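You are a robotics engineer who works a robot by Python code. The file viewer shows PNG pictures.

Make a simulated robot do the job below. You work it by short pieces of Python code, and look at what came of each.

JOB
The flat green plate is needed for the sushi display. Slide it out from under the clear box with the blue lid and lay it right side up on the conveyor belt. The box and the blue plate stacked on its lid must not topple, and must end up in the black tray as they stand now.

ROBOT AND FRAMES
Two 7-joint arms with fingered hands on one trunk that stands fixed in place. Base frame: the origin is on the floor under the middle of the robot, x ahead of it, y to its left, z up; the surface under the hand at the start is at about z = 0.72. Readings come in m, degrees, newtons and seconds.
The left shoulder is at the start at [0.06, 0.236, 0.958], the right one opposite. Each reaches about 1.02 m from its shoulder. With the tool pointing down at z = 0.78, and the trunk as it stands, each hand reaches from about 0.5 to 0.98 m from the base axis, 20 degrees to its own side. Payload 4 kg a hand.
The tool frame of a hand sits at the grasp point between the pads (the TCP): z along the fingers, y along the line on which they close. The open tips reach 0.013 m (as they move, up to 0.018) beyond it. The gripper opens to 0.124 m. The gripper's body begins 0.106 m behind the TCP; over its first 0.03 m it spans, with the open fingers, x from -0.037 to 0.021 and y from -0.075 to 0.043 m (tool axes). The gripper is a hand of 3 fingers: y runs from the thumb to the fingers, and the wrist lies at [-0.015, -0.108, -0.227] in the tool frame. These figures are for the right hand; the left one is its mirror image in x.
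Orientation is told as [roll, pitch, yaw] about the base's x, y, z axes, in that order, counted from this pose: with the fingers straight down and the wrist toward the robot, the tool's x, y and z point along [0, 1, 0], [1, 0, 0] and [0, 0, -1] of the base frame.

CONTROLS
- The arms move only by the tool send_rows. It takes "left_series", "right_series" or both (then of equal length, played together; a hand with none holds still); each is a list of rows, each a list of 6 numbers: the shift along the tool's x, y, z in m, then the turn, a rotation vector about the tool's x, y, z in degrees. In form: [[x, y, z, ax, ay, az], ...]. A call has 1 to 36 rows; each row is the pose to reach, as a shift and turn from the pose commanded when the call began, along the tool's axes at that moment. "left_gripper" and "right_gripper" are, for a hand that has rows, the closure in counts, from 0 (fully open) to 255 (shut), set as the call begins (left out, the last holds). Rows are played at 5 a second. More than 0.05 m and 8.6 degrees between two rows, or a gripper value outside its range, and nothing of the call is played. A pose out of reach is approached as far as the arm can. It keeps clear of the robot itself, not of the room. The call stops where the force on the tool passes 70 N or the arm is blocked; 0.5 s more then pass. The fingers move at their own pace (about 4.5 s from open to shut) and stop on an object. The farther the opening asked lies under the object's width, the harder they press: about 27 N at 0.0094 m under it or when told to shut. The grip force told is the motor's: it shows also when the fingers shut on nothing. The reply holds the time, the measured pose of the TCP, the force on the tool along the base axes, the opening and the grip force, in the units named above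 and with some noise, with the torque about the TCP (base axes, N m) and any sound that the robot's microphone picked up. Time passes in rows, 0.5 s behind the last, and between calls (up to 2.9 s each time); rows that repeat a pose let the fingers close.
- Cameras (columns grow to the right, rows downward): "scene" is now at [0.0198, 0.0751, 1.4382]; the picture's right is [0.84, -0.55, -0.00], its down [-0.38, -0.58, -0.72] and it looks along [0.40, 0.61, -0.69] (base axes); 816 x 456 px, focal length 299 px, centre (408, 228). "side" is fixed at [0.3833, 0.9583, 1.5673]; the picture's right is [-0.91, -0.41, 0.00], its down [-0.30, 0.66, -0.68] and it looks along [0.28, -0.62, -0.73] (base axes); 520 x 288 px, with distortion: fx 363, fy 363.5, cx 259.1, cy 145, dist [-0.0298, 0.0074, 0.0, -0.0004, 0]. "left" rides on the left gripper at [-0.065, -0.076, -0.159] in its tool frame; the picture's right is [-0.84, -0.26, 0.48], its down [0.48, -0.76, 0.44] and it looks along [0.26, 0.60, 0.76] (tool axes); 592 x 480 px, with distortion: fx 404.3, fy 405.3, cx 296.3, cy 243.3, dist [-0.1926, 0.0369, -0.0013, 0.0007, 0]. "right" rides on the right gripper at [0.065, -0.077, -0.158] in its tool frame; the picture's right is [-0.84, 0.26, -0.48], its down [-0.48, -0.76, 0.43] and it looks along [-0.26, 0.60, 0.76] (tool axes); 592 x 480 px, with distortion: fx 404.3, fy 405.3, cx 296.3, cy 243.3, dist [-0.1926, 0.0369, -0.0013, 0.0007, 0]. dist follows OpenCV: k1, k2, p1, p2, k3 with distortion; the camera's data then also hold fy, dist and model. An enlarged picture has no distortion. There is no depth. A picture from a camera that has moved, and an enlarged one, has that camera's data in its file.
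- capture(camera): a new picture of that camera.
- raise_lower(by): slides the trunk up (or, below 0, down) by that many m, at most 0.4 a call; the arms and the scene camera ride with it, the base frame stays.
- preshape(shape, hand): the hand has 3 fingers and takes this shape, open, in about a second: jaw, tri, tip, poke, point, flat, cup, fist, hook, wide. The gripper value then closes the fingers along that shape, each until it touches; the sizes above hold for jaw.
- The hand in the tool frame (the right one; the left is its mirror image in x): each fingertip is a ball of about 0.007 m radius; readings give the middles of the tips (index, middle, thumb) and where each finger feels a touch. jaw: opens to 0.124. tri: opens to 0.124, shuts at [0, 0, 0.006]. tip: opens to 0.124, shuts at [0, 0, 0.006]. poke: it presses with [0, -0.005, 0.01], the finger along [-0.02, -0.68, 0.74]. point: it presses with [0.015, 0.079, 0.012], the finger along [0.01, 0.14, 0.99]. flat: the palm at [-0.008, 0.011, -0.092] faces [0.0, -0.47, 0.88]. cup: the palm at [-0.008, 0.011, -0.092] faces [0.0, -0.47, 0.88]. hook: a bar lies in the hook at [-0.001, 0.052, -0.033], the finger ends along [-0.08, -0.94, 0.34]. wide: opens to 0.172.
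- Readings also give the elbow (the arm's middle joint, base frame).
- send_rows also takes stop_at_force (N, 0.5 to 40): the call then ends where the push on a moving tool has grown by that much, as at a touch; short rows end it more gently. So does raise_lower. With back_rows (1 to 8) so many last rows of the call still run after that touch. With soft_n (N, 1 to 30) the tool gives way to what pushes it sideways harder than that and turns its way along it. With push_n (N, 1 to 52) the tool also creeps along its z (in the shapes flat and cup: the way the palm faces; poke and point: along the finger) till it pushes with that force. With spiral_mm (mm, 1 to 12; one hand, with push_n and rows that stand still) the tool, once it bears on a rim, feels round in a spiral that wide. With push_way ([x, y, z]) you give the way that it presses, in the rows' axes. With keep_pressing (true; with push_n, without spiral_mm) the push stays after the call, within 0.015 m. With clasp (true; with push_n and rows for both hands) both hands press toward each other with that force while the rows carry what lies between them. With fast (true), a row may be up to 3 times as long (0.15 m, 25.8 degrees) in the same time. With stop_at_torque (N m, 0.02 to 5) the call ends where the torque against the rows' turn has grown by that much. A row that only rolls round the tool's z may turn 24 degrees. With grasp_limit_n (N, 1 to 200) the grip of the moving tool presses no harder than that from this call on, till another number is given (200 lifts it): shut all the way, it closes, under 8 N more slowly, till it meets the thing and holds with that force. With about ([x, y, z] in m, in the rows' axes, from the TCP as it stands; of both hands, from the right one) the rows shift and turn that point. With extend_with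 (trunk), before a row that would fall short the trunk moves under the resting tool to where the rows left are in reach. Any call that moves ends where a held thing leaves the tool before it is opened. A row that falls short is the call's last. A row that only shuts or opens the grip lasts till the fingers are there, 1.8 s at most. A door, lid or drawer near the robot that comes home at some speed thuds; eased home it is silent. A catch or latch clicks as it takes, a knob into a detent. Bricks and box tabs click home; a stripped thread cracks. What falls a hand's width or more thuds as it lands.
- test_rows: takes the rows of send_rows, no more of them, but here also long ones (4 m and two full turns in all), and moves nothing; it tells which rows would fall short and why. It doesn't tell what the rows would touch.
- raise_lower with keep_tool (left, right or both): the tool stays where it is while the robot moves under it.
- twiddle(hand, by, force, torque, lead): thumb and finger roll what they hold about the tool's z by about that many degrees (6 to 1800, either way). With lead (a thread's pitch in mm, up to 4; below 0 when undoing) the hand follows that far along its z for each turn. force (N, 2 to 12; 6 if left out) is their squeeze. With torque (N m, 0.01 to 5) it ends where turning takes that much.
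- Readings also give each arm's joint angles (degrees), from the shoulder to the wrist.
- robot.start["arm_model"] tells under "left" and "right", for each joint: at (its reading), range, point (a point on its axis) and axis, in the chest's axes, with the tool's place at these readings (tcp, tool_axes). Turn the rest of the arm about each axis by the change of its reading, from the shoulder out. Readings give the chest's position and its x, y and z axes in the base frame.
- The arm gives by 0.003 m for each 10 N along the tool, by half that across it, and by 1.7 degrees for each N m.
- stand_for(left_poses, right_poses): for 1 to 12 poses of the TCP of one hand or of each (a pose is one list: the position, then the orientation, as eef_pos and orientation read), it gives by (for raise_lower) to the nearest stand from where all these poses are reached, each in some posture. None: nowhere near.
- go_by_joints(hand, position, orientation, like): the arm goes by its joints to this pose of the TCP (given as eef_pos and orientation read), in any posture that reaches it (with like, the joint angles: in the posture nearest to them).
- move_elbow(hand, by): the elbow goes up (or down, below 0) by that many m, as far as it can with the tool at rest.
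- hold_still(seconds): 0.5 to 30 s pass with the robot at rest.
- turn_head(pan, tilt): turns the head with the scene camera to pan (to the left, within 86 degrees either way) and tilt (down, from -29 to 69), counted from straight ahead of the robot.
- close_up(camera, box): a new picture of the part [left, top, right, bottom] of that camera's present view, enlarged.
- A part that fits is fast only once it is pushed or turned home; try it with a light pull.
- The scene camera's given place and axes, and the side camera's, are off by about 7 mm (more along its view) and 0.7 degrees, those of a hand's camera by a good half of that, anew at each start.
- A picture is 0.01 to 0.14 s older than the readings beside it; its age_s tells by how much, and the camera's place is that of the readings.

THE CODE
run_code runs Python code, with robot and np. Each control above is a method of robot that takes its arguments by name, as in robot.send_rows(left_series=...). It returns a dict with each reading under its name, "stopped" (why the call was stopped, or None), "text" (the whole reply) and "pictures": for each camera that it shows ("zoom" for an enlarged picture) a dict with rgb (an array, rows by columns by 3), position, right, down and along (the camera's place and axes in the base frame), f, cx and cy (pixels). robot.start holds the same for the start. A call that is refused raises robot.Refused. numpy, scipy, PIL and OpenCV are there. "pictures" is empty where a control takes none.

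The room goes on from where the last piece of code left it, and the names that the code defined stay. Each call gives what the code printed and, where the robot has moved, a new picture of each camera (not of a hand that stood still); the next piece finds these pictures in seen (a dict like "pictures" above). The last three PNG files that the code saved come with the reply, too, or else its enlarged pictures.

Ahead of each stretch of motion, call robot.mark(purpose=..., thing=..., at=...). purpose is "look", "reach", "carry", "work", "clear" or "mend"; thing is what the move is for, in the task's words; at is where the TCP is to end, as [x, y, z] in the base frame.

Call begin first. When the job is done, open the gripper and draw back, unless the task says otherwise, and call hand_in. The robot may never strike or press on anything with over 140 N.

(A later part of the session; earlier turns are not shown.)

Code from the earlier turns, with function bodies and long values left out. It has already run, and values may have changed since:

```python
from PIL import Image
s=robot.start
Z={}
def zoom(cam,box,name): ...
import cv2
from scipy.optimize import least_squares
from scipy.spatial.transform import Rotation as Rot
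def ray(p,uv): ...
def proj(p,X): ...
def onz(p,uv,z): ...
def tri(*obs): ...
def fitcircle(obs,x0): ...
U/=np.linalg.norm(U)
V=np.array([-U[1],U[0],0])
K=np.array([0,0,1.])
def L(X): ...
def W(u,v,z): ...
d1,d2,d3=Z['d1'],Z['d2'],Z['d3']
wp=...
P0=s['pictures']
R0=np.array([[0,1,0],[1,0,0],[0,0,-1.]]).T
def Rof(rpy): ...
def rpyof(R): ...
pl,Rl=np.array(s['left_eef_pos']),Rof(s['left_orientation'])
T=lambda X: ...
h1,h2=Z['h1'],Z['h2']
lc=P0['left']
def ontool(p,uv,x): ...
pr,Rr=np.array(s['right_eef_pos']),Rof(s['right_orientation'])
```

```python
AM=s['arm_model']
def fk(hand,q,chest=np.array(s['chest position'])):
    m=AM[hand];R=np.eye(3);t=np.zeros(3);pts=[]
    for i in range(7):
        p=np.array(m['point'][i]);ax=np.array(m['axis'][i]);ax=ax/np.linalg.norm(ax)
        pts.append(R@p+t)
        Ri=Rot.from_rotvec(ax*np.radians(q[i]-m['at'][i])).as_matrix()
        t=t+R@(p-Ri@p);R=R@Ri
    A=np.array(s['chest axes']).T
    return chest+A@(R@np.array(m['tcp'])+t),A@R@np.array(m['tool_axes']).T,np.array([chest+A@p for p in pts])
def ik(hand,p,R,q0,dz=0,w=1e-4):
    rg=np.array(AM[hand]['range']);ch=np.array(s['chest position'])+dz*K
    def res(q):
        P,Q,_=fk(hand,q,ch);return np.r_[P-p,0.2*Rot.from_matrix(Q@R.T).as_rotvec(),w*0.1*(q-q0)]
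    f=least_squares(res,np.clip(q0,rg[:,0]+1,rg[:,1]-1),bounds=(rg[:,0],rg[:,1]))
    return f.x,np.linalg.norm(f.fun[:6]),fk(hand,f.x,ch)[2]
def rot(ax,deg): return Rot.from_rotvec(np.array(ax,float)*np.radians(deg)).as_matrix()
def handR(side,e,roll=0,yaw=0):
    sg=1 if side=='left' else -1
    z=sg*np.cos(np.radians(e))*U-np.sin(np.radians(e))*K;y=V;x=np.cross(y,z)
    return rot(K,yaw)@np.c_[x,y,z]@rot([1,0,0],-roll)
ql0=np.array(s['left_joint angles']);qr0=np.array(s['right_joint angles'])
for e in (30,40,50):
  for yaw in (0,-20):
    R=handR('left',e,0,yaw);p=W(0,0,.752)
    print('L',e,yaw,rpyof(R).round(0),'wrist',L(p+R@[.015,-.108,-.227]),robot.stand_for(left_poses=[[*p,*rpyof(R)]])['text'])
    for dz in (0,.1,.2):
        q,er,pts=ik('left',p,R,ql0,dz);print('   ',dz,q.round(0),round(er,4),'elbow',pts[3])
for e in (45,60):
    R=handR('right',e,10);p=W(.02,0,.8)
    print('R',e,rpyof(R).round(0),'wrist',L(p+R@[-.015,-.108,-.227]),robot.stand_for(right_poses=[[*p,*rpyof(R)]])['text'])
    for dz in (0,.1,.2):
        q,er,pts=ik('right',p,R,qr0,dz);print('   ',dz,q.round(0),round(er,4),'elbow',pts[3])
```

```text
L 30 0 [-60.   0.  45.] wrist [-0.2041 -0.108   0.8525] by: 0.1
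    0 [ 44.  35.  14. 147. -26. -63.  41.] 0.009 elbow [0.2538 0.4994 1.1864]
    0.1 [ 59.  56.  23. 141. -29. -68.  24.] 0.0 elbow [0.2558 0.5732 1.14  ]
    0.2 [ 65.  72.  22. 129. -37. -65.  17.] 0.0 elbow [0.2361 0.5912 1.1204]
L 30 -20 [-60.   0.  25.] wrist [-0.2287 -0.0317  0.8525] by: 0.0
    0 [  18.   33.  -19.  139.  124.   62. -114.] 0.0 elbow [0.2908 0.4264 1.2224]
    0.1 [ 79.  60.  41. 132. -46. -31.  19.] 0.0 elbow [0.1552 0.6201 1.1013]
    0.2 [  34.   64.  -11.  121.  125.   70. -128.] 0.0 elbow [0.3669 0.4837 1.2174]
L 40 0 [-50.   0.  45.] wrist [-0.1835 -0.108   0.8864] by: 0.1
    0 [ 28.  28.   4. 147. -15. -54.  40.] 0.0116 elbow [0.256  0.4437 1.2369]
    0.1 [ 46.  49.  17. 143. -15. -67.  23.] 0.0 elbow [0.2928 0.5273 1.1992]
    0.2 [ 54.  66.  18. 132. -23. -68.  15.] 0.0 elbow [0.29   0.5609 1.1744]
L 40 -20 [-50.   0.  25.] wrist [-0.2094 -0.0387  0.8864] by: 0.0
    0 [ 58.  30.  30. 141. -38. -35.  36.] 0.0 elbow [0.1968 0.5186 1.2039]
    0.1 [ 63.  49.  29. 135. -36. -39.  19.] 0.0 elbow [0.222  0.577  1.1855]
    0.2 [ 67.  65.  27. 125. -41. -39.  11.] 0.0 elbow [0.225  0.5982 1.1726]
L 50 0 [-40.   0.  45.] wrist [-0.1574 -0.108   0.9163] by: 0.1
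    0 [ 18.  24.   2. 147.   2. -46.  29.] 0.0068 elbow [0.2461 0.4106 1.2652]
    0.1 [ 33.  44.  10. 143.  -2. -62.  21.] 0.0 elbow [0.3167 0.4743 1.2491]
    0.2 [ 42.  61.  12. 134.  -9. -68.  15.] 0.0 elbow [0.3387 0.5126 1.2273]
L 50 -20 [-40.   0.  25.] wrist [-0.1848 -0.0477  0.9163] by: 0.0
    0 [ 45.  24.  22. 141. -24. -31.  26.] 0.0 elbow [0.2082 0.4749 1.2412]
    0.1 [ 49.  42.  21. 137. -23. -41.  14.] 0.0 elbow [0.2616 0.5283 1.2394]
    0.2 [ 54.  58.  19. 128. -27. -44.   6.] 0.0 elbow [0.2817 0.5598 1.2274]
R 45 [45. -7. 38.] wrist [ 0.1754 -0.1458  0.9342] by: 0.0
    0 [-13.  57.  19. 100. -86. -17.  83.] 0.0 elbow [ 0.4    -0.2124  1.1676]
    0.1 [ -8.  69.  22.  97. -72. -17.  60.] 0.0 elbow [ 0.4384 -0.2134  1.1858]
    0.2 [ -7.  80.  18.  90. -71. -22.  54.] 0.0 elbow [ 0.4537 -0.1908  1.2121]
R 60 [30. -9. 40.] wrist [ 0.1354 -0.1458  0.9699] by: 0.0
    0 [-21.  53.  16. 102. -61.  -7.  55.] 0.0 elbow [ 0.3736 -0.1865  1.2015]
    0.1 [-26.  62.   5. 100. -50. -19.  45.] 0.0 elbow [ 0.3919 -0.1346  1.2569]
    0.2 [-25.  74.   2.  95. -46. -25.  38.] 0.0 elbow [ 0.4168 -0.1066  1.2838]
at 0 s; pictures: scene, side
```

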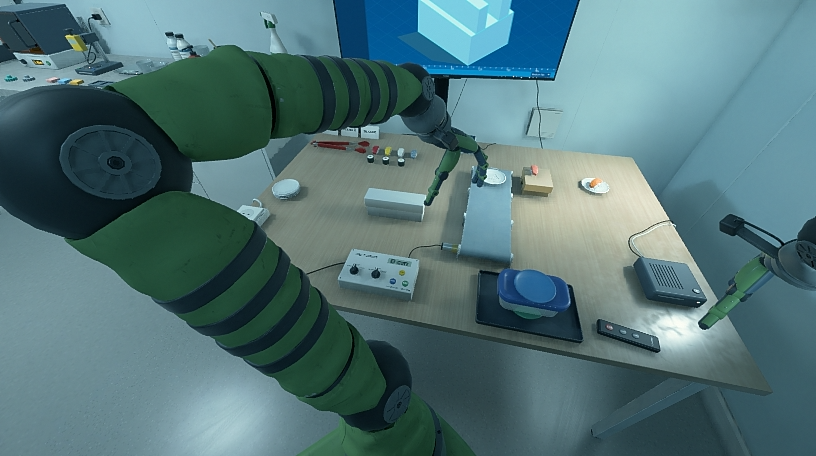

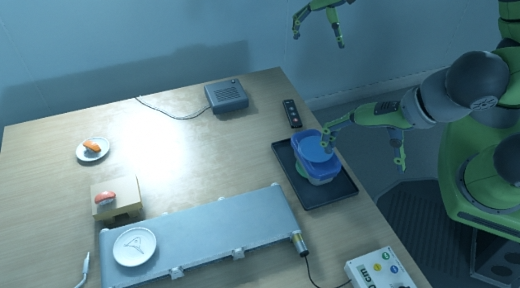

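```python
def handcaps(side,w):
    # capsules in tool frame (right hand), w = opening
    def r2(P,c,a):
        P=np.array(P,float);d=P[:,1:]-c;ca,sa=np.cos(a),np.sin(a)
        P[:,1]=c[0]+ca*d[:,0]+sa*d[:,1];P[:,2]=c[1]-sa*d[:,0]+ca*d[:,1];return P
    dl=(0.124-w)/2
    th=r2([[0,-.069,.002],[0,-.058,-.034],[0,-.043,-.075],[0.002,-.028,-.12]],np.array([-.025,-.13]),dl/.133)
    ix=r2([[.008,.069,.005],[.009,.070,-.03],[.01,.066,-.06],[.01,.036,-.105]],np.array([.036,-.105]),-dl/.111)
    mi=r2([[-.009,.069,.005],[-.01,.080,-.027],[-.011,.080,-.062],[-.012,.038,-.107]],np.array([.036,-.105]),-dl/.111)
    caps=[(th[0],th[1],.008),(th[1],th[2],.012),(th[2],th[3],.02),(ix[0],ix[1],.008),(ix[1],ix[2],.0095),(ix[2],ix[3],.01),(mi[0],mi[1],.008),(mi[1],mi[2],.0095),(mi[2],mi[3],.01),
      (np.array([.008,.03,-.108]),np.array([.008,-.04,-.13]),.016),(np.array([-.012,.03,-.108]),np.array([-.012,-.04,-.13]),.016),
      (np.array([-.015,-.065,-.17]),np.array([-.015,-.108,-.227]),.048),(np.array([.065,-.077,-.158]),np.array([.07,-.088,-.172]),.02)]
    pts=[];rs=[]
    for A,B,r in caps:
        for t in np.linspace(0,1,9): pts.append(A+(B-A)*t);rs.append(r)
    pts=np.array(pts)
    if side=='left': pts[:,0]*=-1
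    return pts,np.array(rs)
def sd_rbox(P,hx,hy,r,z0,z1):
    q=np.c_[np.abs(P[:,0])-hx+r,np.abs(P[:,1])-hy+r]
    d2=np.linalg.norm(np.maximum(q,0),axis=1)+np.minimum(q.max(1),0)-r
    dz=np.maximum(z0-P[:,2],P[:,2]-z1);q=np.c_[d2,dz]
    return np.linalg.norm(np.maximum(q,0),axis=1)+np.minimum(q.max(1),0)
def sd_box(P):
    t=np.clip((P[:,2]-.75)/.05,0,1)
    return np.c_[sd_rbox(P,.069+.007*t,.035+.007*t,.015,.75,.80),sd_rbox(P,.085,.049,.025,.797,.812),sd_rbox(P,.05,.05,.05,.818,.825)]
for e in (25,35,45):
  for yaw in (-10,0,10):
    R=handR('left',e,0,yaw);p=W(-.002,0,.753);out=[]
    for sh in (0,.02,.035,.045):
        best=None
        for lift in np.arange(.15,0,-.005):
            d=1
            for w in (.124,.098):
                pts,rs=handcaps('left',w);P=L(p+pts@R.T)-[sh,0,lift];d=min(d,(sd_box(P).min(1)-rs).min())
            if d<.006:break
            best=round(lift,3)
        out.append(best)
    print(e,yaw,out)
for e in (35,45,55):
  for roll in (0,10):
    for u in (.01,.02):
        R=handR('right',e,roll);p=W(u,0,.803)
        for w in (.124,.098):
            pts,rs=handcaps('right',w);P=L(p+pts@R.T);D=sd_box(P)-rs[:,None]
            print(e,roll,u,w,'thumb',D[:27].min(0),'idx',D[27:54].min(0),'mid',D[54:81].min(0),'palm',D[81:].min().round(3))
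```

```text
25 -10 [np.float64(0.065), np.float64(0.04), np.float64(0.03), np.float64(0.005)]
25 0 [np.float64(0.065), np.float64(0.045), np.float64(0.03), np.float64(0.005)]
25 10 [np.float64(0.06), np.float64(0.045), np.float64(0.02), np.float64(0.01)]
35 -10 [np.float64(0.09), np.float64(0.065), np.float64(0.035), np.float64(0.01)]
35 0 [np.float64(0.085), np.float64(0.065), np.float64(0.04), np.float64(0.02)]
35 10 [np.float64(0.08), np.float64(0.065), np.float64(0.035), np.float64(0.02)]
45 -10 [np.float64(0.135), np.float64(0.085), np.float64(0.055), np.float64(0.025)]
45 0 [np.float64(0.115), np.float64(0.085), np.float64(0.065), np.float64(0.035)]
45 10 [np.float64(0.115), np.float64(0.09), np.float64(0.07), np.float64(0.035)]
35 0 0.01 0.124 thumb [0.0156 0.0018 0.0073] idx [0.0198 0.012  0.0127] mid [0.02   0.0124 0.0237] palm 0.032
35 0 0.01 0.098 thumb [ 0.0051 -0.0055 -0.0019] idx [ 0.0068 -0.0011  0.0021] mid [0.0072 0.0012 0.0171] palm 0.032
35 0 0.02 0.124 thumb [0.0156 0.0018 0.0132] idx [0.0198 0.012  0.0145] mid [0.02   0.0124 0.0256] palm 0.037
35 0 0.02 0.098 thumb [ 0.0051 -0.0055  0.0045] idx [ 0.0068 -0.0011  0.0042] mid [0.0072 0.0012 0.0191] palm 0.037
35 10 0.01 0.124 thumb [0.0147 0.0027 0.0075] idx [0.0221 0.0116 0.0118] mid [0.0189 0.0118 0.0206] palm 0.035
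35 10 0.01 0.098 thumb [ 0.0039 -0.0064 -0.0015] idx [ 0.0099 -0.0006  0.0002] mid [ 0.007  -0.0005  0.0134] palm 0.035
35 10 0.02 0.124 thumb [0.0147 0.0027 0.0123] idx [0.0221 0.0116 0.0144] mid [0.0189 0.0118 0.0234] palm 0.04
35 10 0.02 0.098 thumb [ 0.0039 -0.0064  0.0037] idx [ 0.0099 -0.0006  0.003 ] mid [ 0.007  -0.0005  0.0163] palm 0.04
45 0 0.01 0.124 thumb [0.0174 0.0055 0.0054] idx [0.0195 0.012  0.0123] mid [0.02   0.0124 0.023 ] palm 0.044
45 0 0.01 0.098 thumb [ 0.0052 -0.0048 -0.0039] idx [ 0.0062 -0.0011  0.0017] mid [0.0072 0.0012 0.0157] palm 0.044
45 0 0.02 0.124 thumb [0.0174 0.0055 0.0109] idx [0.0195 0.012  0.0142] mid [0.02   0.0124 0.0254] palm 0.046
45 0 0.02 0.098 thumb [ 0.0052 -0.0048  0.0022] idx [ 0.0062 -0.0011  0.0038] mid [0.0072 0.0012 0.0183] palm 0.046
45 10 0.01 0.124 thumb [0.0161 0.0039 0.0064] idx [0.0221 0.0118 0.0113] mid [0.0189 0.0118 0.0192] palm 0.047
45 10 0.01 0.098 thumb [ 0.0039 -0.004  -0.0029] idx [ 0.0095 -0.0006 -0.0004] mid [ 0.0068 -0.0005  0.0115] palm 0.047
45 10 0.02 0.124 thumb [0.0161 0.0039 0.0109] idx [0.0221 0.0118 0.0138] mid [0.0189 0.0118 0.0224] palm 0.049
45 10 0.02 0.098 thumb [ 0.0039 -0.004   0.0021] idx [ 0.0095 -0.0006  0.0024] mid [ 0.0068 -0.0005  0.0149] palm 0.049
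55 0 0.01 0.124 thumb [0.0178 0.0071 0.0042] idx [0.0192 0.012  0.0121] mid [0.0199 0.0123 0.0221] palm 0.054
55 0 0.01 0.098 thumb [ 0.0052 -0.0045 -0.0051] idx [ 0.006  -0.0011  0.0014] mid [0.0072 0.001  0.0144] palm 0.054
55 0 0.02 0.124 thumb [0.0178 0.0071 0.009 ] idx [0.0192 0.012  0.0139] mid [0.0199 0.0123 0.0248] palm 0.057
55 0 0.02 0.098 thumb [ 0.0052 -0.0045  0.0001] idx [ 0.006  -0.0011  0.0036] mid [0.0072 0.001  0.0173] palm 0.057
55 10 0.01 0.124 thumb [0.0161 0.0053 0.0052] idx [0.022  0.0118 0.0105] mid [0.0191 0.0118 0.0179] palm 0.055
55 10 0.01 0.098 thumb [ 0.0039 -0.0035 -0.0041] idx [ 0.0091 -0.0006 -0.0008] mid [ 0.0066 -0.0005  0.0096] palm 0.055
55 10 0.02 0.124 thumb [0.0161 0.0053 0.0093] idx [0.022  0.0118 0.013 ] mid [0.0191 0.0118 0.0214] palm 0.06
55 10 0.02 0.098 thumb [ 0.0039 -0.0035  0.0005] idx [ 0.0091 -0.0006  0.0016] mid [ 0.0066 -0.0005  0.0134] palm 0.06
at 0 s; pictures: none, as the robot has not moved
```

```python
from scipy.spatial.transform import Slerp
from scipy.interpolate import PchipInterpolator
cmd={'left':(pl.copy(),Rof([0,0,0])),'right':(pr.copy(),Rof([0,0,0]))}
last=s
def path(hand,wps,n,start=None,ease=True,ts=None):
    P=[(start or cmd[hand])]+list(wps)
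    ps=np.array([p for p,_ in P]);Rs=Rot.from_matrix([R for _,R in P])
    if ts is None:
        d=np.linalg.norm(np.diff(ps,axis=0),axis=1)+1e-6+0.05*(Rs[:-1].inv()*Rs[1:]).magnitude()
        ts=np.r_[0,np.cumsum(d)]/d.sum()
    ts=np.array(ts,float);ts[-1]=1
    t=np.arange(1,n+1)/n
    if ease:t=(1-np.cos(np.pi*t))/2
    t=np.clip(t,0,1)
    return list(zip(PchipInterpolator(ts,ps)(t),Slerp(ts,Rs)(t).as_matrix()))
def rows(hand,poses):
    p0,Q=cmd[hand]
    return [[*map(float,Q.T@(p-p0)),*map(float,np.degrees(Rot.from_matrix(Q.T@R).as_rotvec()))] for p,R in poses]
def show(r,hands=('left','right')):
    print('t',r.get('t'),'stopped',r['stopped'])
    for h in hands:
        if h+'_eef_pos' not in r: continue
        print(h,'L',L(r[h+'_eef_pos']),'cmd',L(cmd[h][0]),'rpy',r[h+'_orientation'],rpyof(cmd[h][1]).round(1))
        print('   ',{k[len(h)+1:]:v for k,v in r.items() if k.startswith(h) and k not in(h+'_eef_pos',h+'_orientation')})
    print({k:v for k,v in r.items() if not k.startswith(('left','right')) and k not in('text','pictures','t','stopped','chest axes')})
def send(left=None,right=None,**kw):
    global last
    a={}
    if left:a['left_series']=rows('left',left)
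    if right:a['right_series']=rows('right',right)
    r=robot.send_rows(**a,**kw);last=r
    for h,ps in(('left',left),('right',right)):
        if ps: cmd[h]=ps[-1] if not r['stopped'] else (np.array(r[h+'_eef_pos']),Rof(r[h+'_orientation']))
    show(r);return r
RR=handR('right',50,10);gR=W(.013,0,.790)
axR=handR('right',50)[:,2]
preR=gR-0.085*axR
RL=handR('left',35,0,-20);gL=W(0,0,.753)
preL=W(-.135,.02,.815)
print(L(preR))
pR=path('right',[(preR-0.06*axR+.01*K,RR),(preR,RR)],16)
pL=path('left',[(preL,RL)],16)
print(robot.test_rows(left_series=rows('left',pL),right_series=rows('right',pR))['text'])
RB=handR('left',35,0,10)
print(robot.test_rows(left_series=rows('left',pL+[(gL,RL),(W(-.06,0,.753),RL),(W(-.1,.03,.83),RL),(W(-.112,.25,.83),RB),(W(-.112,.25,.79),RB)]))['text'])
print(robot.test_rows(right_series=rows('right',pR+[(gR,RR),(gR+.05*K+.04*U,RR)]))['text'])
for h,ps,q in(('left',pL+path('left',[(gL,RL)],4,start=pL[-1]),ql0),('right',pR+path('right',[(gR,RR)],4,start=pR[-1]),qr0)):
    for i,(p,R) in enumerate(ps):
        q,er,pts=ik(h,p,R,q);hp,rs=handcaps(h,.124);P=L(p+hp@R.T)
        if i%2: print(h,L(p),q.round(0),round(er,4),'elbow',pts[3].round(2),'box',(sd_box(P).min(1)-rs).min().round(3),'low',(P[:,2]-rs).min().round(3))
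```

```text
[0.0676 0.     0.8551]
every row is in reach
left fingertips at the last pose, as now bent (base frame): [[0.507, 0.4, 0.821], [0.503, 0.409, 0.807], [0.378, 0.349, 0.816]]
right fingertips at the last pose, as now bent (base frame): [[0.615, 0.27, 0.866], [0.624, 0.261, 0.855], [0.513, 0.179, 0.845]]
every row is in reach
left fingertips at the last pose, as now bent (base frame): [[0.667, 0.576, 0.796], [0.659, 0.581, 0.782], [0.581, 0.467, 0.791]]
every row is in reach
right fingertips at the last pose, as now bent (base frame): [[0.605, 0.28, 0.851], [0.614, 0.271, 0.84], [0.502, 0.19, 0.83]]
left [-0.2256  0.0372  1.0311] [ 16. -24. -10. 122.  -3.  40. -30.] 0.0 elbow [-0.06  0.34  1.32] box 0.229 low 1.018
left [-0.2154  0.0353  1.0067] [ 13. -22. -14. 124.   3.  37. -32.] 0.0 elbow [-0.05  0.35  1.32] box 0.206 low 0.994
left [-0.2001  0.0324  0.9703] [  7. -20. -24. 128.  14.  32. -37.] 0.0 elbow [-0.04  0.37  1.32] box 0.171 low 0.957
left [-0.1821  0.029   0.9273] [ -5. -17. -41. 133.  33.  27. -51.] 0.0 elbow [-0.02  0.4   1.31] box 0.13 low 0.914
left [-0.1641  0.0255  0.8843] [-26. -13. -68. 136.  60.  27. -74.] 0.0 elbow [0.01 0.43 1.3 ] box 0.09 low 0.87
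left [-0.1488  0.0226  0.8479] [-53. -26. -93. 138.  65.  18. -80.] 0.0 elbow [-0.01  0.51  1.24] box 0.059 low 0.832
left [-0.1386  0.0207  0.8235] [-59. -39. -98. 139.  68.  10. -85.] 0.0 elbow [-0.04  0.56  1.16] box 0.043 low 0.806
left [-0.135  0.02   0.815] [-60. -44. -99. 139.  68.   7. -87.] 0.0 elbow [-0.05  0.58  1.13] box 0.04 low 0.797
left [-0.0675  0.01    0.784 ] [-71. -68. -96. 141.  54. -20. -81.] 0.0 elbow [-0.02  0.62  0.97] box 0.013 low 0.766
left [0.    0.    0.753] [-82. -81. -99. 140.  41. -34. -75.] 0.0 elbow [0.04 0.63 0.88] box -0.025 low 0.735
right [ 0.2445 -0.0996  0.99  ] [-31.  28.   4.  96. -52.  45.  61.] 0.0 elbow [ 0.25 -0.24  1.31] box 0.231 low 0.976
right [ 0.2215 -0.0783  0.9866] [-28.  29.   8.  95. -48.  39.  56.] 0.0 elbow [ 0.26 -0.25  1.31] box 0.213 low 0.972
right [ 0.1889 -0.0511  0.9749] [-20.  31.  16.  95. -41.  30.  48.] 0.0 elbow [ 0.28 -0.26  1.29] box 0.184 low 0.959
right [ 0.1534 -0.0257  0.9532] [ -9.  38.  29.  95. -34.  22.  35.] 0.0 elbow [ 0.32 -0.28  1.26] box 0.147 low 0.939
right [ 0.1209 -0.007   0.9258] [  4.  49.  44.  94. -32.  19.  22.] 0.0 elbow [ 0.38 -0.31  1.19] box 0.106 low 0.91
right [0.0948 0.0026 0.897 ] [  7.  57.  50.  94. -32.  17.  16.] 0.0 elbow [ 0.41 -0.32  1.14] box 0.07 low 0.878
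right [0.0746 0.0011 0.8665] [  5.  58.  46.  96. -33.  11.  17.] 0.0 elbow [ 0.41 -0.3   1.13] box 0.039 low 0.848
right [0.0676 0.     0.8551] [  4.  58.  45.  97. -33.   9.  17.] 0.0 elbow [ 0.41 -0.3   1.13] box 0.029 low 0.836
right [0.0403 0.     0.8226] [  0.  60.  40.  99. -33.   3.  18.] 0.0 elbow [ 0.42 -0.27  1.13] box 0.01 low 0.804
right [0.013 0.    0.79 ] [ -4.  61.  34. 101. -32.  -3.  19.] 0.0 elbow [ 0.42 -0.25  1.13] box 0.001 low 0.771
at 0 s; pictures: scene, side
```

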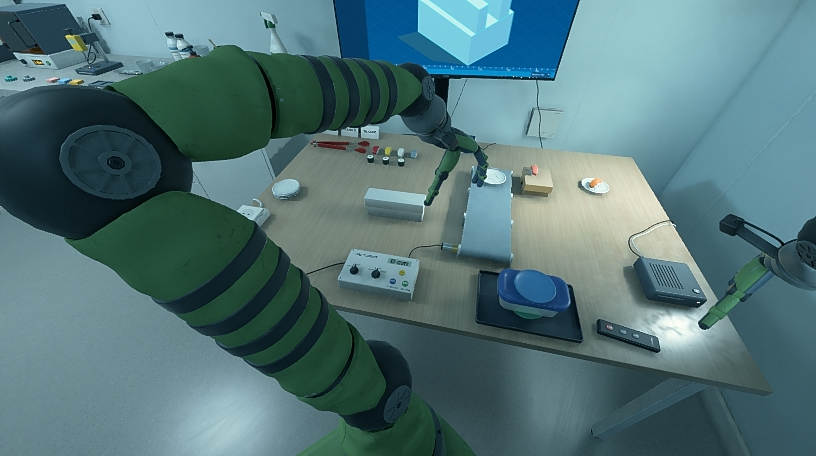

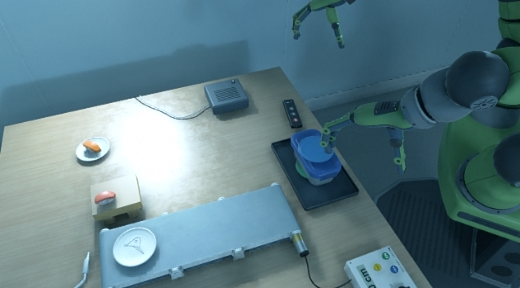

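```python
robot.mark(purpose='reach',thing='clear box with the blue lid (right hand) and green plate (left hand)',at=list(map(float,gR)))
r=send(left=pL,right=pR)
```

```text
t 4.6 stopped None
left L [-0.1339  0.0198  0.8184] cmd [-0.135  0.02   0.815] rpy [-55.0, 0.0, 24.8] [-55.    0.   24.6]
    {'ft_force': [0.4, 0.3, 0.1], 'ft_torque': [0.01, 0.0, -0.01], 'grip_width': 0.1239, 'grip_force': 0.1, 'shape': 'jaw', 'fingertips': [[-0.0081, 0.0695, 0.0046], [0.0086, 0.0682, 0.005], [-0.0003, -0.0689, 0.0023]], 'joint angles': [-63.7, -30.6, -106.9, 139.7, 85.9, 20.5, -100.2], 'elbow': [0.001, 0.544, 1.2048], "joints allow a turn about the tool's z of": [220.0, -30.0]}
right L [ 0.0676 -0.0017  0.8562] cmd [0.0676 0.     0.8551] rpy [40.3, -7.5, 38.1] [40.4 -7.6 38.2]
    {'ft_force': [1.4, -0.3, 0.3], 'ft_torque': [0.01, -0.04, 0.02], 'grip_width': 0.124, 'grip_force': 0.0, 'shape': 'jaw', 'fingertips': [[0.0079, 0.0691, 0.005], [-0.0093, 0.0694, 0.0044], [0.0006, -0.0689, 0.0024]], 'joint angles': [3.6, 57.1, 43.5, 98.0, -28.1, 9.0, 13.2], 'elbow': [0.41, -0.2981, 1.1409], "joints allow a turn about the tool's z of": [160.0, -140.0]}
{'trunk travel left (down, up)': [-0.321, 0.269], 'chest position': [0.0015, 0.0013, 0.9568], 'head pan, tilt': [56.8, 43.6]}
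at 5 s; pictures: scene, right, left, side
```

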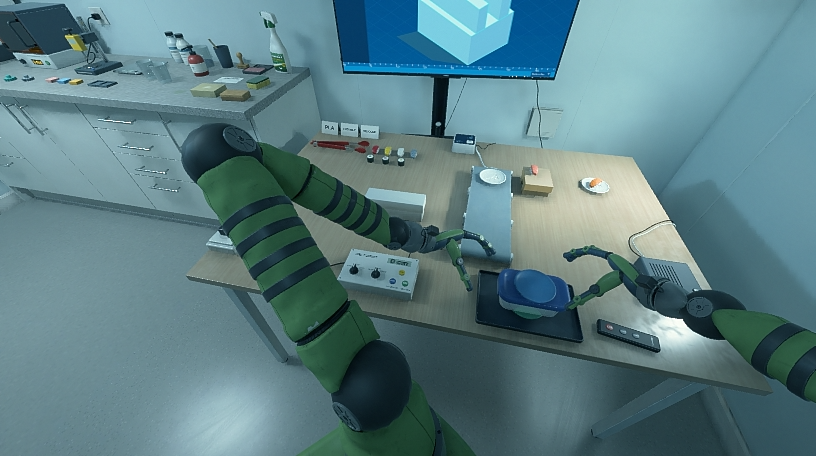

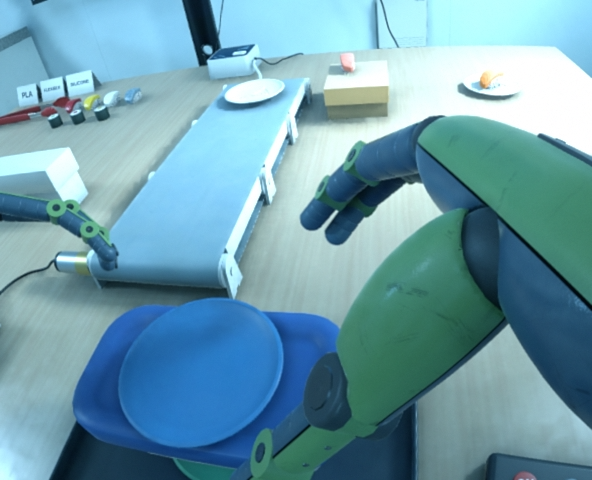

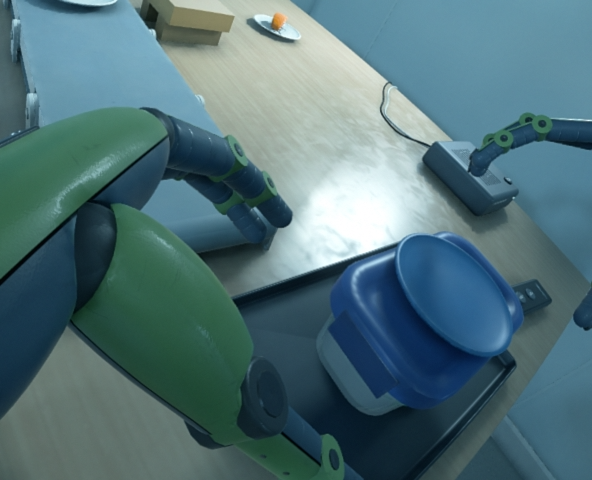

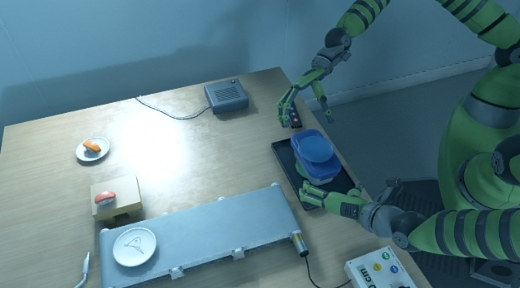

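```python
def tips(r,h): return np.array(r[h+'_eef_pos'])+np.array(r[h+'_fingertips'])@Rof(r[h+'_orientation']).T
def circ(u,v,z,rad=.05): return np.array([W(u+rad*np.cos(t),v+rad*np.sin(t),z) for t in np.linspace(0,2*np.pi,60)])
def rrect(u,v,z,hx,hy,r):
    o=[]
    for k,(sx,sy) in enumerate([(1,1),(-1,1),(-1,-1),(1,-1)]):
        for t in np.linspace(0,np.pi/2,6)+k*np.pi/2:o.append(W(u+sx*(hx-r)+r*np.cos(t),v+sy*(hy-r)+r*np.sin(t),z))
    return np.array(o+o[:1])
def overlay(name,curves=(),r=None,sc=1.5,p=None):
    p=p or Z[name];im=cv2.resize(np.asarray(p['rgb']).astype('uint8'),None,fx=sc,fy=sc,interpolation=cv2.INTER_CUBIC)
    for cu in curves: cv2.polylines(im,[np.round(proj(p,cu)*sc).astype(np.int32)],False,(255,255,0),1,cv2.LINE_AA)
    if r:
        for h in('left','right'):
            for X in tips(r,h):
                d=(X-p['position'])@p['along']
                if d>0.02: cv2.circle(im,tuple(int(x) for x in np.round(proj(p,X)[0]*sc)),int(round(.007*p['f']/d*sc)),(255,0,0),1,cv2.LINE_AA)
    Image.fromarray(im).save(name+'.png')
def zq(cam,box,name):
    Z[name]=robot.close_up(camera=cam,box=box)['pictures']['zoom'];return Z[name]
r1=r;S1=dict(seen)
model=[circ(0,0,.8246),circ(0,0,.7497),rrect(0,0,.748,.126,.083,.005)]
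zq('scene',[445,235,610,345],'s1');overlay('s1',model,r1)
zq('side',[262,95,365,215],'s2');overlay('s2',model,r1,2)
zq('left',[260,130,592,430],'s3');overlay('s3',model,r1,2)
```

```text
at 5 s; pictures: s1.png, s2.png, s3.png
```

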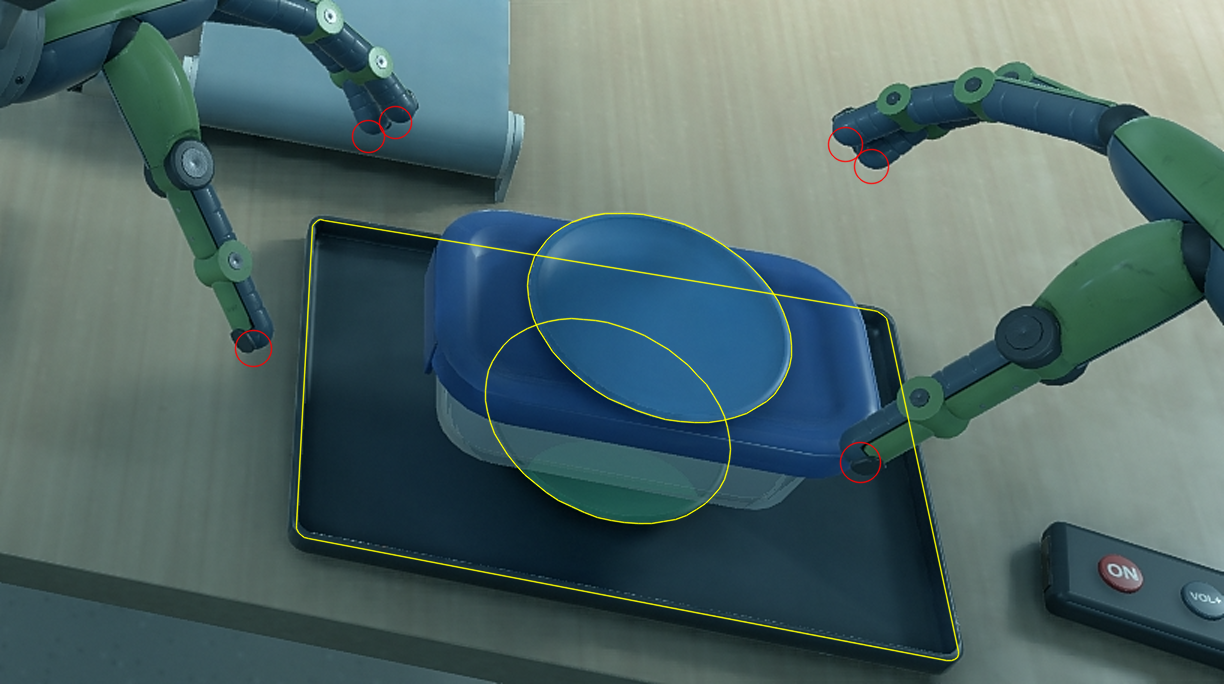

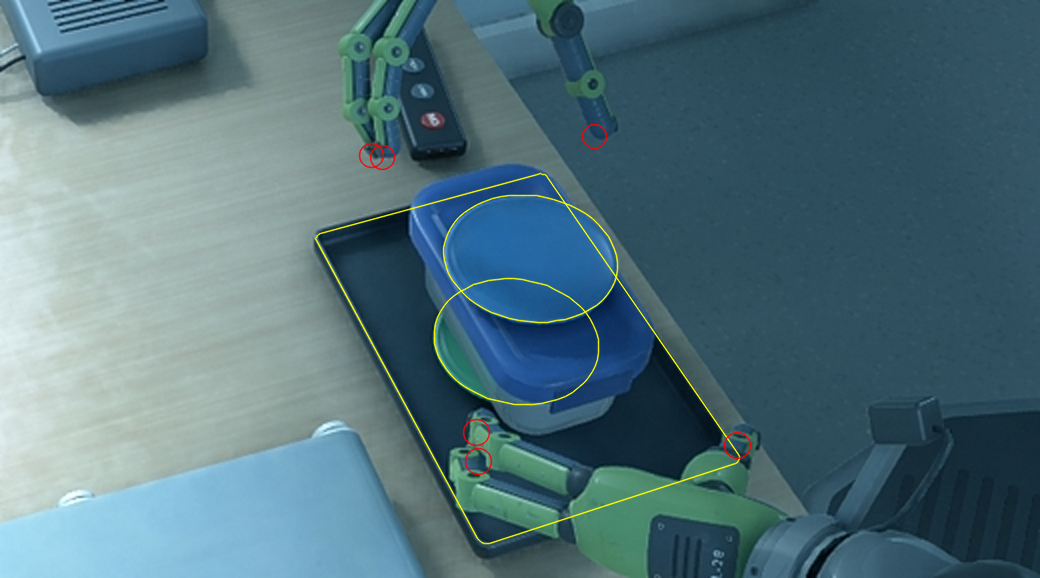

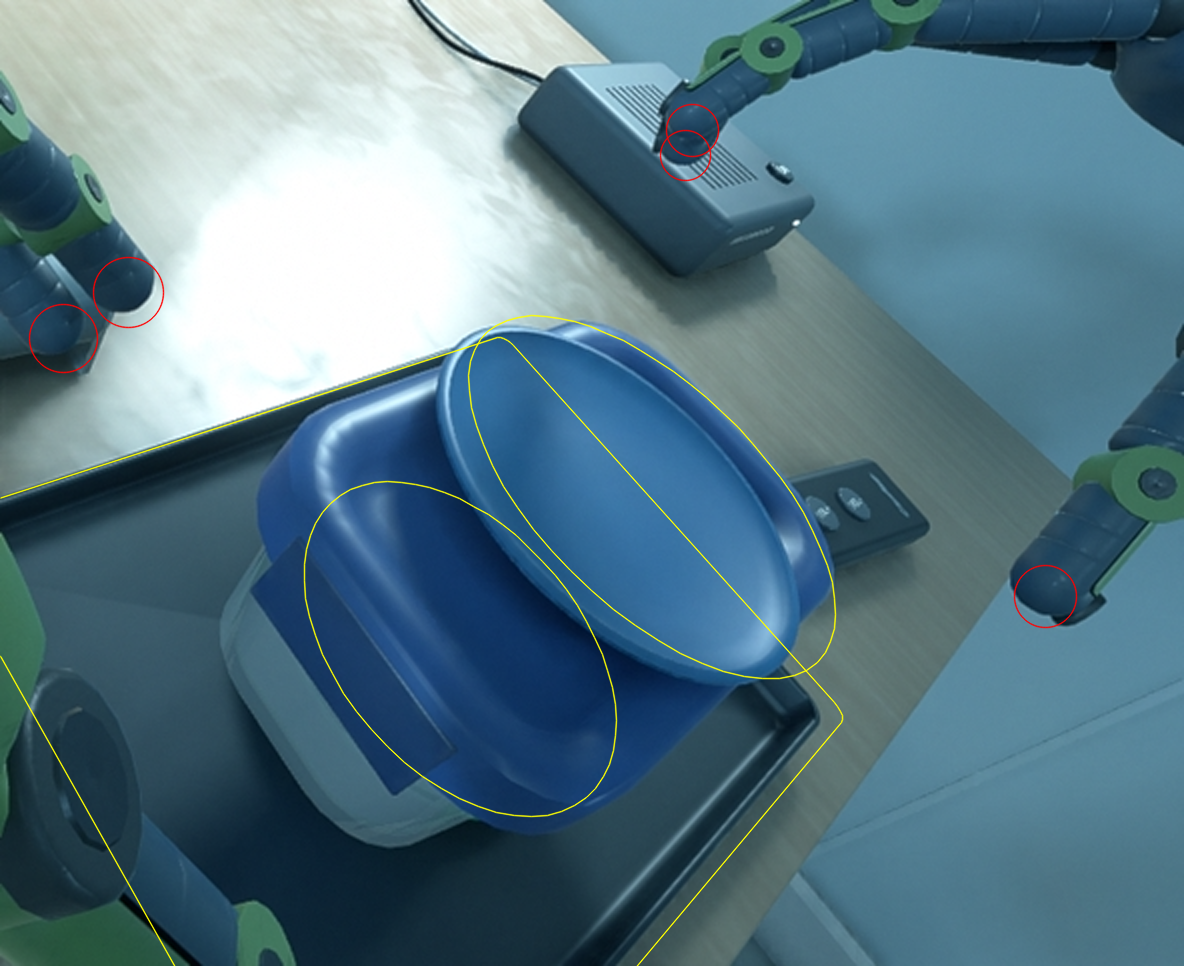

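```python
rc=robot.capture(camera='left');print(rc['text']);print(rc.keys())
for h in('left','right'):
    p=P0[h];print(h,Rof(s[h+'_orientation']).T@(p['position']-np.array(s[h+'_eef_pos'])))
    p=S1[h];print(h,Rof(r1[h+'_orientation']).T@(p['position']-np.array(r1[h+'_eef_pos'])),p['position'])
print(Z['s3']['position'])
zq('right',[30,180,400,480],'s4');overlay('s4',[],r1,2)
zq('scene',[450,235,510,295],'s5');overlay('s5',[],r1,1)
zq('scene',[555,245,610,315],'s6');overlay('s6',[],r1,1)
```

```text
taken
dict_keys(['stopped', 'text', 'taken', 'pictures'])
left [-0.0661 -0.0752 -0.1602]
left [-0.065  -0.0753 -0.1573] [0.3342 0.4304 0.9619]
right [ 0.065  -0.0763 -0.1579]
right [ 0.065  -0.0756 -0.158 ] [0.5241 0.1196 1.0075]
[0.3342 0.4304 0.9619]
at 5 s; pictures: s4.png, s5.png, s6.png
```

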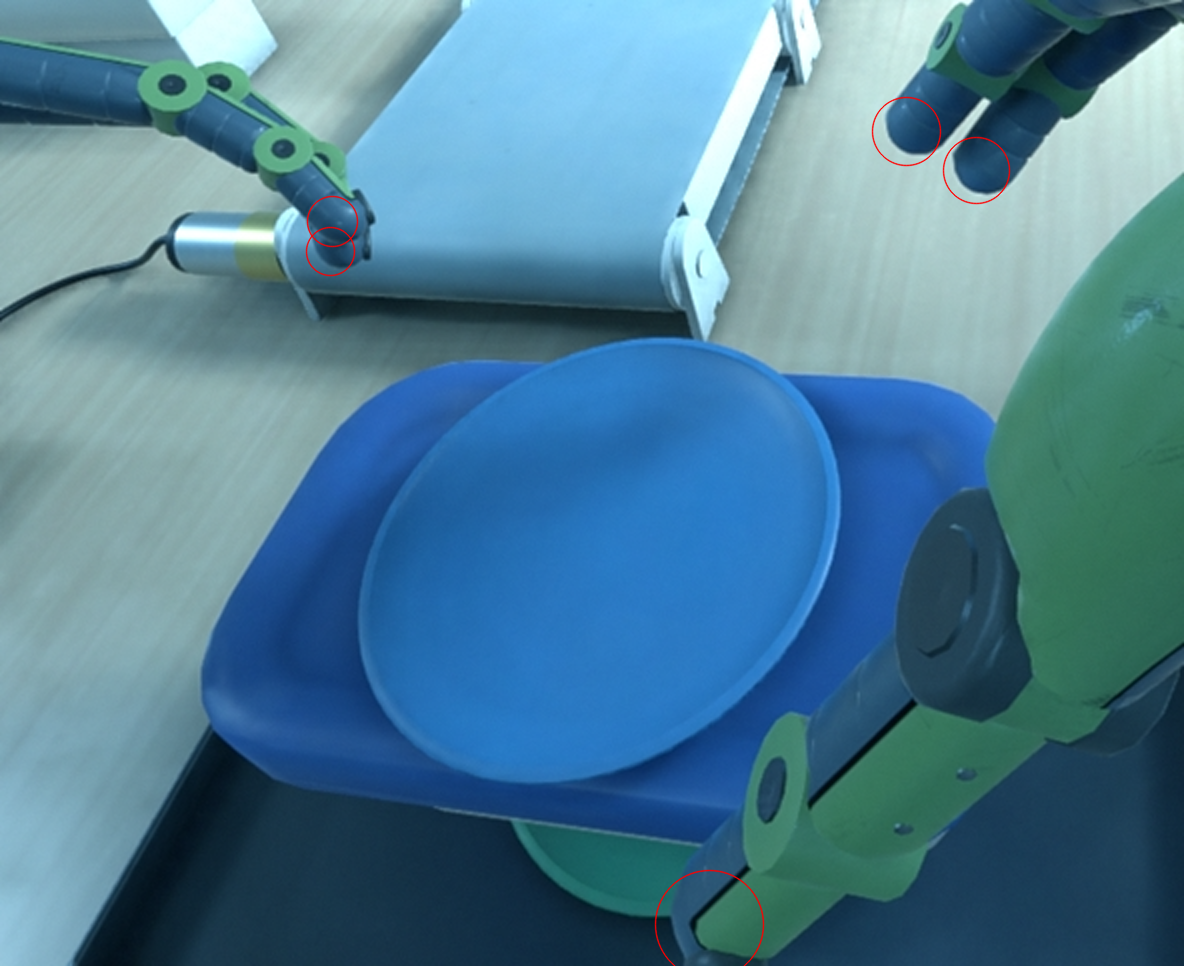

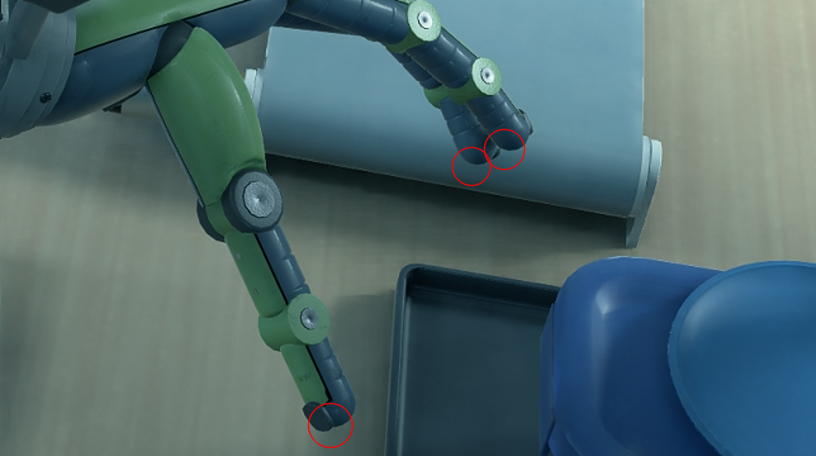

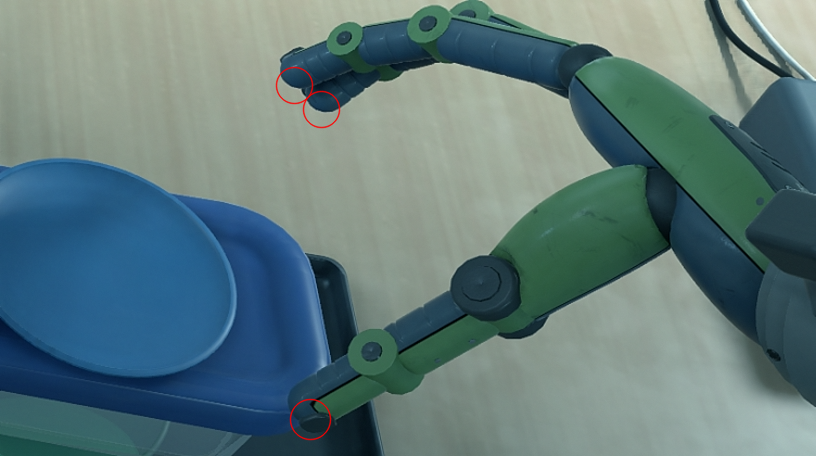

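```python
OFF={'left':np.array([-.065,-.076,-.159]),'right':np.array([.065,-.077,-.158])}
CAM={'a':'scene','b':'side','c':'left','a2':'scene','b2':'side','c2':'left','a3':'scene','b3':'side','c3':'left','d1':'scene','d2':'side','d3':'left','h1':'scene','h2':'side','h3':'scene','s1':'scene','s2':'side','s3':'left','s4':'right','s5':'scene','s6':'scene','e1':'scene','e2':'scene','e3':'side'}
for k in P0: Z['0'+k]=P0[k];CAM['0'+k]=k;Z['1'+k]=S1[k];CAM['1'+k]=k
CN=['scene','side','left','right']
def corr(p,x):
    A=np.c_[p['right'],p['down'],p['along']];B=A@Rot.from_rotvec(x[3:]).as_matrix()
    q=dict(p);q['position']=p['position']+A@x[:3];q['right'],q['down'],q['along']=B.T;return q
def tips2(r,S,h):
    R=Rof(r[h+'_orientation']);p=(S[h]['position']-R@OFF[h]+np.array(r[h+'_eef_pos']))/2
    return p+np.array(r[h+'_fingertips'])@R.T
tl,tr=tips2(r1,S1,'left'),tips2(r1,S1,'right');tl0=tips2(s,P0,'left')
H=lambda *a:[(u/2,v/2) for u,v in a]
known=[('s5',(509,133),tl[0]),('s5',(474,148),tl[1]),('s5',(336,408),tl[2]),('s6',(296,72),tr[0]),('s6',(323,96),tr[1]),('s6',(308,402),tr[2]),
 ('s3',(61,140.5),tl[0]),('s3',(28,163.5),tl[1]),('s3',(345,61.5),tr[0]),('s3',(342,70),tr[1]),('s3',(521.5,291),tr[2]),
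 ('s4',(458,61.5),tr[0]),('s4',(491.5,81.5),tr[1]),('s4',(168.5,108),tl[0]),('s4',(169,122.5),tl[1]),
 ('s2',(193,72.5),tr[0]),('s2',(300,62.5),tr[2]),('s2',(240.5,210.5),tl[1]),('h1',(521,339),tl0[0]),('h1',(501,326),tl0[1])]
ties={'FL':[('a',(178,110)),('c',(189,373)),('b',(233,272))],'FR':[('a',(580,173)),('c',(299,61)),('b',(139,92))],'NL':[('a',(162,328)),('c',(500,461)),('b',(382,222))],'NR':[('a',(629,415)),('c',(591,66)),('s3',(408.5,357.5))],
 'tab1':[('b2',(283,248)),('c2',(157,419)),('s3',(126,296.5))],'tab2':[('b2',(355,227)),('c2',(301,450)),('a2',(137,239)),('s3',(197,397.5))],
 'foot':[('d1',(461,428)),('d3',(549,154)),('s4',(351.5,170)),('s3',(43,186))],'footl':[('d1',(271,392)),('d3',(459,375)),('s4',(159,159.5))],
 'post':[('d1',(470,378)),('d2',(404,61)),('d3',(513,119)),('s4',(340,109))],
 'tc':[('0scene',(632,157)),('0side',(5,126)),('0left',(231,23)),('1right',(555,46))],
 'on':[('a',(741,356)),('b',(206,26)),('0right',(93,339)),('1right',(524,477)),('0left',(580,98))]}
circs={'blue':[('a2',[(258,140),(290,77),(370,54),(470,80),(540,148),(562,210),(535,268),(455,296),(370,280),(295,225)]),
 ('b2',[(184,100),(200,66),(255,47),(343,125),(325,153),(275,166),(225,154),(195,128)]),
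 ('c2',[(139,210),(175,144),(230,109),(310,93),(390,111),(435,155),(449,200),(425,256),(360,303),(275,318),(200,303),(155,262)]),
 ('s3',H((437,395),(460,345),(510,326),(600,355),(700,430),(770,520),(798,600),(780,660),(725,685))),
 ('s4',H((359,610),(380,520),(440,435),(540,367),(660,338),(770,370),(825,435),(840,500),(810,610),(740,700),(640,762),(525,782),(430,755),(378,690)))],
 'green':[('a2',[(247,350),(275,376),(320,399),(385,413),(430,406),(460,390),(485,350),(217,298)]),('b2',[(180,156),(174,178),(182,202),(200,222),(225,236)]),('c2',[(428,288),(427,310),(420,332),(409,350)]),('s4',H((512,822),(540,865),(590,900),(650,916)))]}
def BA():
    global XC,TP,CI
    tn=list(ties);cn=list(circs)
    x0=np.r_[np.zeros(24),np.concatenate([tri(*[(Z[k],uv) for k,uv in ties[n]])[0] for n in tn]),np.concatenate([fitcircle([(Z[k],pts) for k,pts in circs[n]],[.52,.27,.78,.05])[0] for n in cn])]
    def res(x):
        used={k for k,_,_ in known}|{k for n in tn for k,_ in ties[n]}|{k for n in cn for k,_ in circs[n]}
        P={k:corr(Z[k],x[6*CN.index(CAM[k]):][:6]) for k in used};o=[]
        for i,n in enumerate(CN):
            f=1 if i<2 else .55;o+=list(x[6*i:6*i+6]/(f*np.array([.005,.005,.009,.008,.008,.008])))
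        def e(k,uv,X,sg):
            d=(X-P[k]['position'])@P[k]['along'];return list((proj(P[k],X)[0]-uv)/P[k]['f']*d/(sg+.0012*d))
        for k,uv,X in known:o+=e(k,uv,X,.0007)
        for i,n in enumerate(tn):
            for k,uv in ties[n]:o+=e(k,uv,x[24+3*i:27+3*i],.0007)
        for i,n in enumerate(cn):
            cc=x[24+3*len(tn)+4*i:][:4]
            for k,pts in circs[n]:
                for uv in pts:o.append((np.hypot(*(onz(P[k],uv,cc[2])[:2]-cc[:2]))-cc[3])/.0015)
        return np.array(o)
    f=least_squares(res,x0,loss='soft_l1',x_scale=.001);x=f.x
    XC={n:x[6*i:6*i+6] for i,n in enumerate(CN)};TP={n:x[24+3*i:27+3*i] for i,n in enumerate(tn)};CI={n:x[24+3*len(tn)+4*i:][:4] for i,n in enumerate(cn)}
    print('rms',f.fun.std(),'max',np.abs(f.fun).max());[print(n,v) for n,v in XC.items()];[print(n,L(v)) for n,v in TP.items()];[print(n,L(v[:3]),v[3]) for n,v in CI.items()]
BA()
PC=lambda k:corr(Z[k],XC[CAM[k]])
lb,lg=L(CI['blue'][:3]),L(CI['green'][:3])
model=[circ(*lb,CI['blue'][3]),circ(*lg,CI['green'][3]),rrect(lb[0],lb[1],lb[2]-.014,.083,.049,.025),rrect(lb[0],lb[1],lb[2]-.027,.083,.049,.025),rrect(lb[0],lb[1],lg[2]+.001,.069,.035,.015)]
overlay('s1',model,r1,p=PC('s1'));overlay('s3',model,r1,2,p=PC('s3'));overlay('s4',model,r1,2,p=PC('s4'))
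```

```text
rms 0.809303551940838 max 8.774003160821833
scene [ 0.001   0.0002 -0.0004 -0.0104 -0.0033 -0.0053]
side [-0.      0.0016 -0.0001 -0.0049 -0.0044 -0.0079]
left [ 0.0029  0.0019  0.0025 -0.0014 -0.0049  0.0051]
right [-0.0016  0.0016 -0.0019  0.      0.0017 -0.0001]
FL [-0.1249  0.0843  0.7327]
FR [0.1309 0.0856 0.7366]
NL [-0.1236 -0.0829  0.7366]
NR [ 0.1323 -0.0808  0.7345]
tab1 [-0.0817  0.0255  0.7786]
tab2 [-0.081  -0.0241  0.7784]
foot [-0.035   0.1266  0.7197]
footl [-0.1947  0.1298  0.7192]
post [-0.0364  0.1413  0.7647]
tc [0.5198 0.8956 0.7219]
on [ 0.2004 -0.0297  0.7399]
blue [0.0034 0.0012 0.8128] 0.05030773617275546
green [0.0036 0.0014 0.7363] 0.050265853957074766
at 5 s; pictures: s1.png, s3.png, s4.png
```

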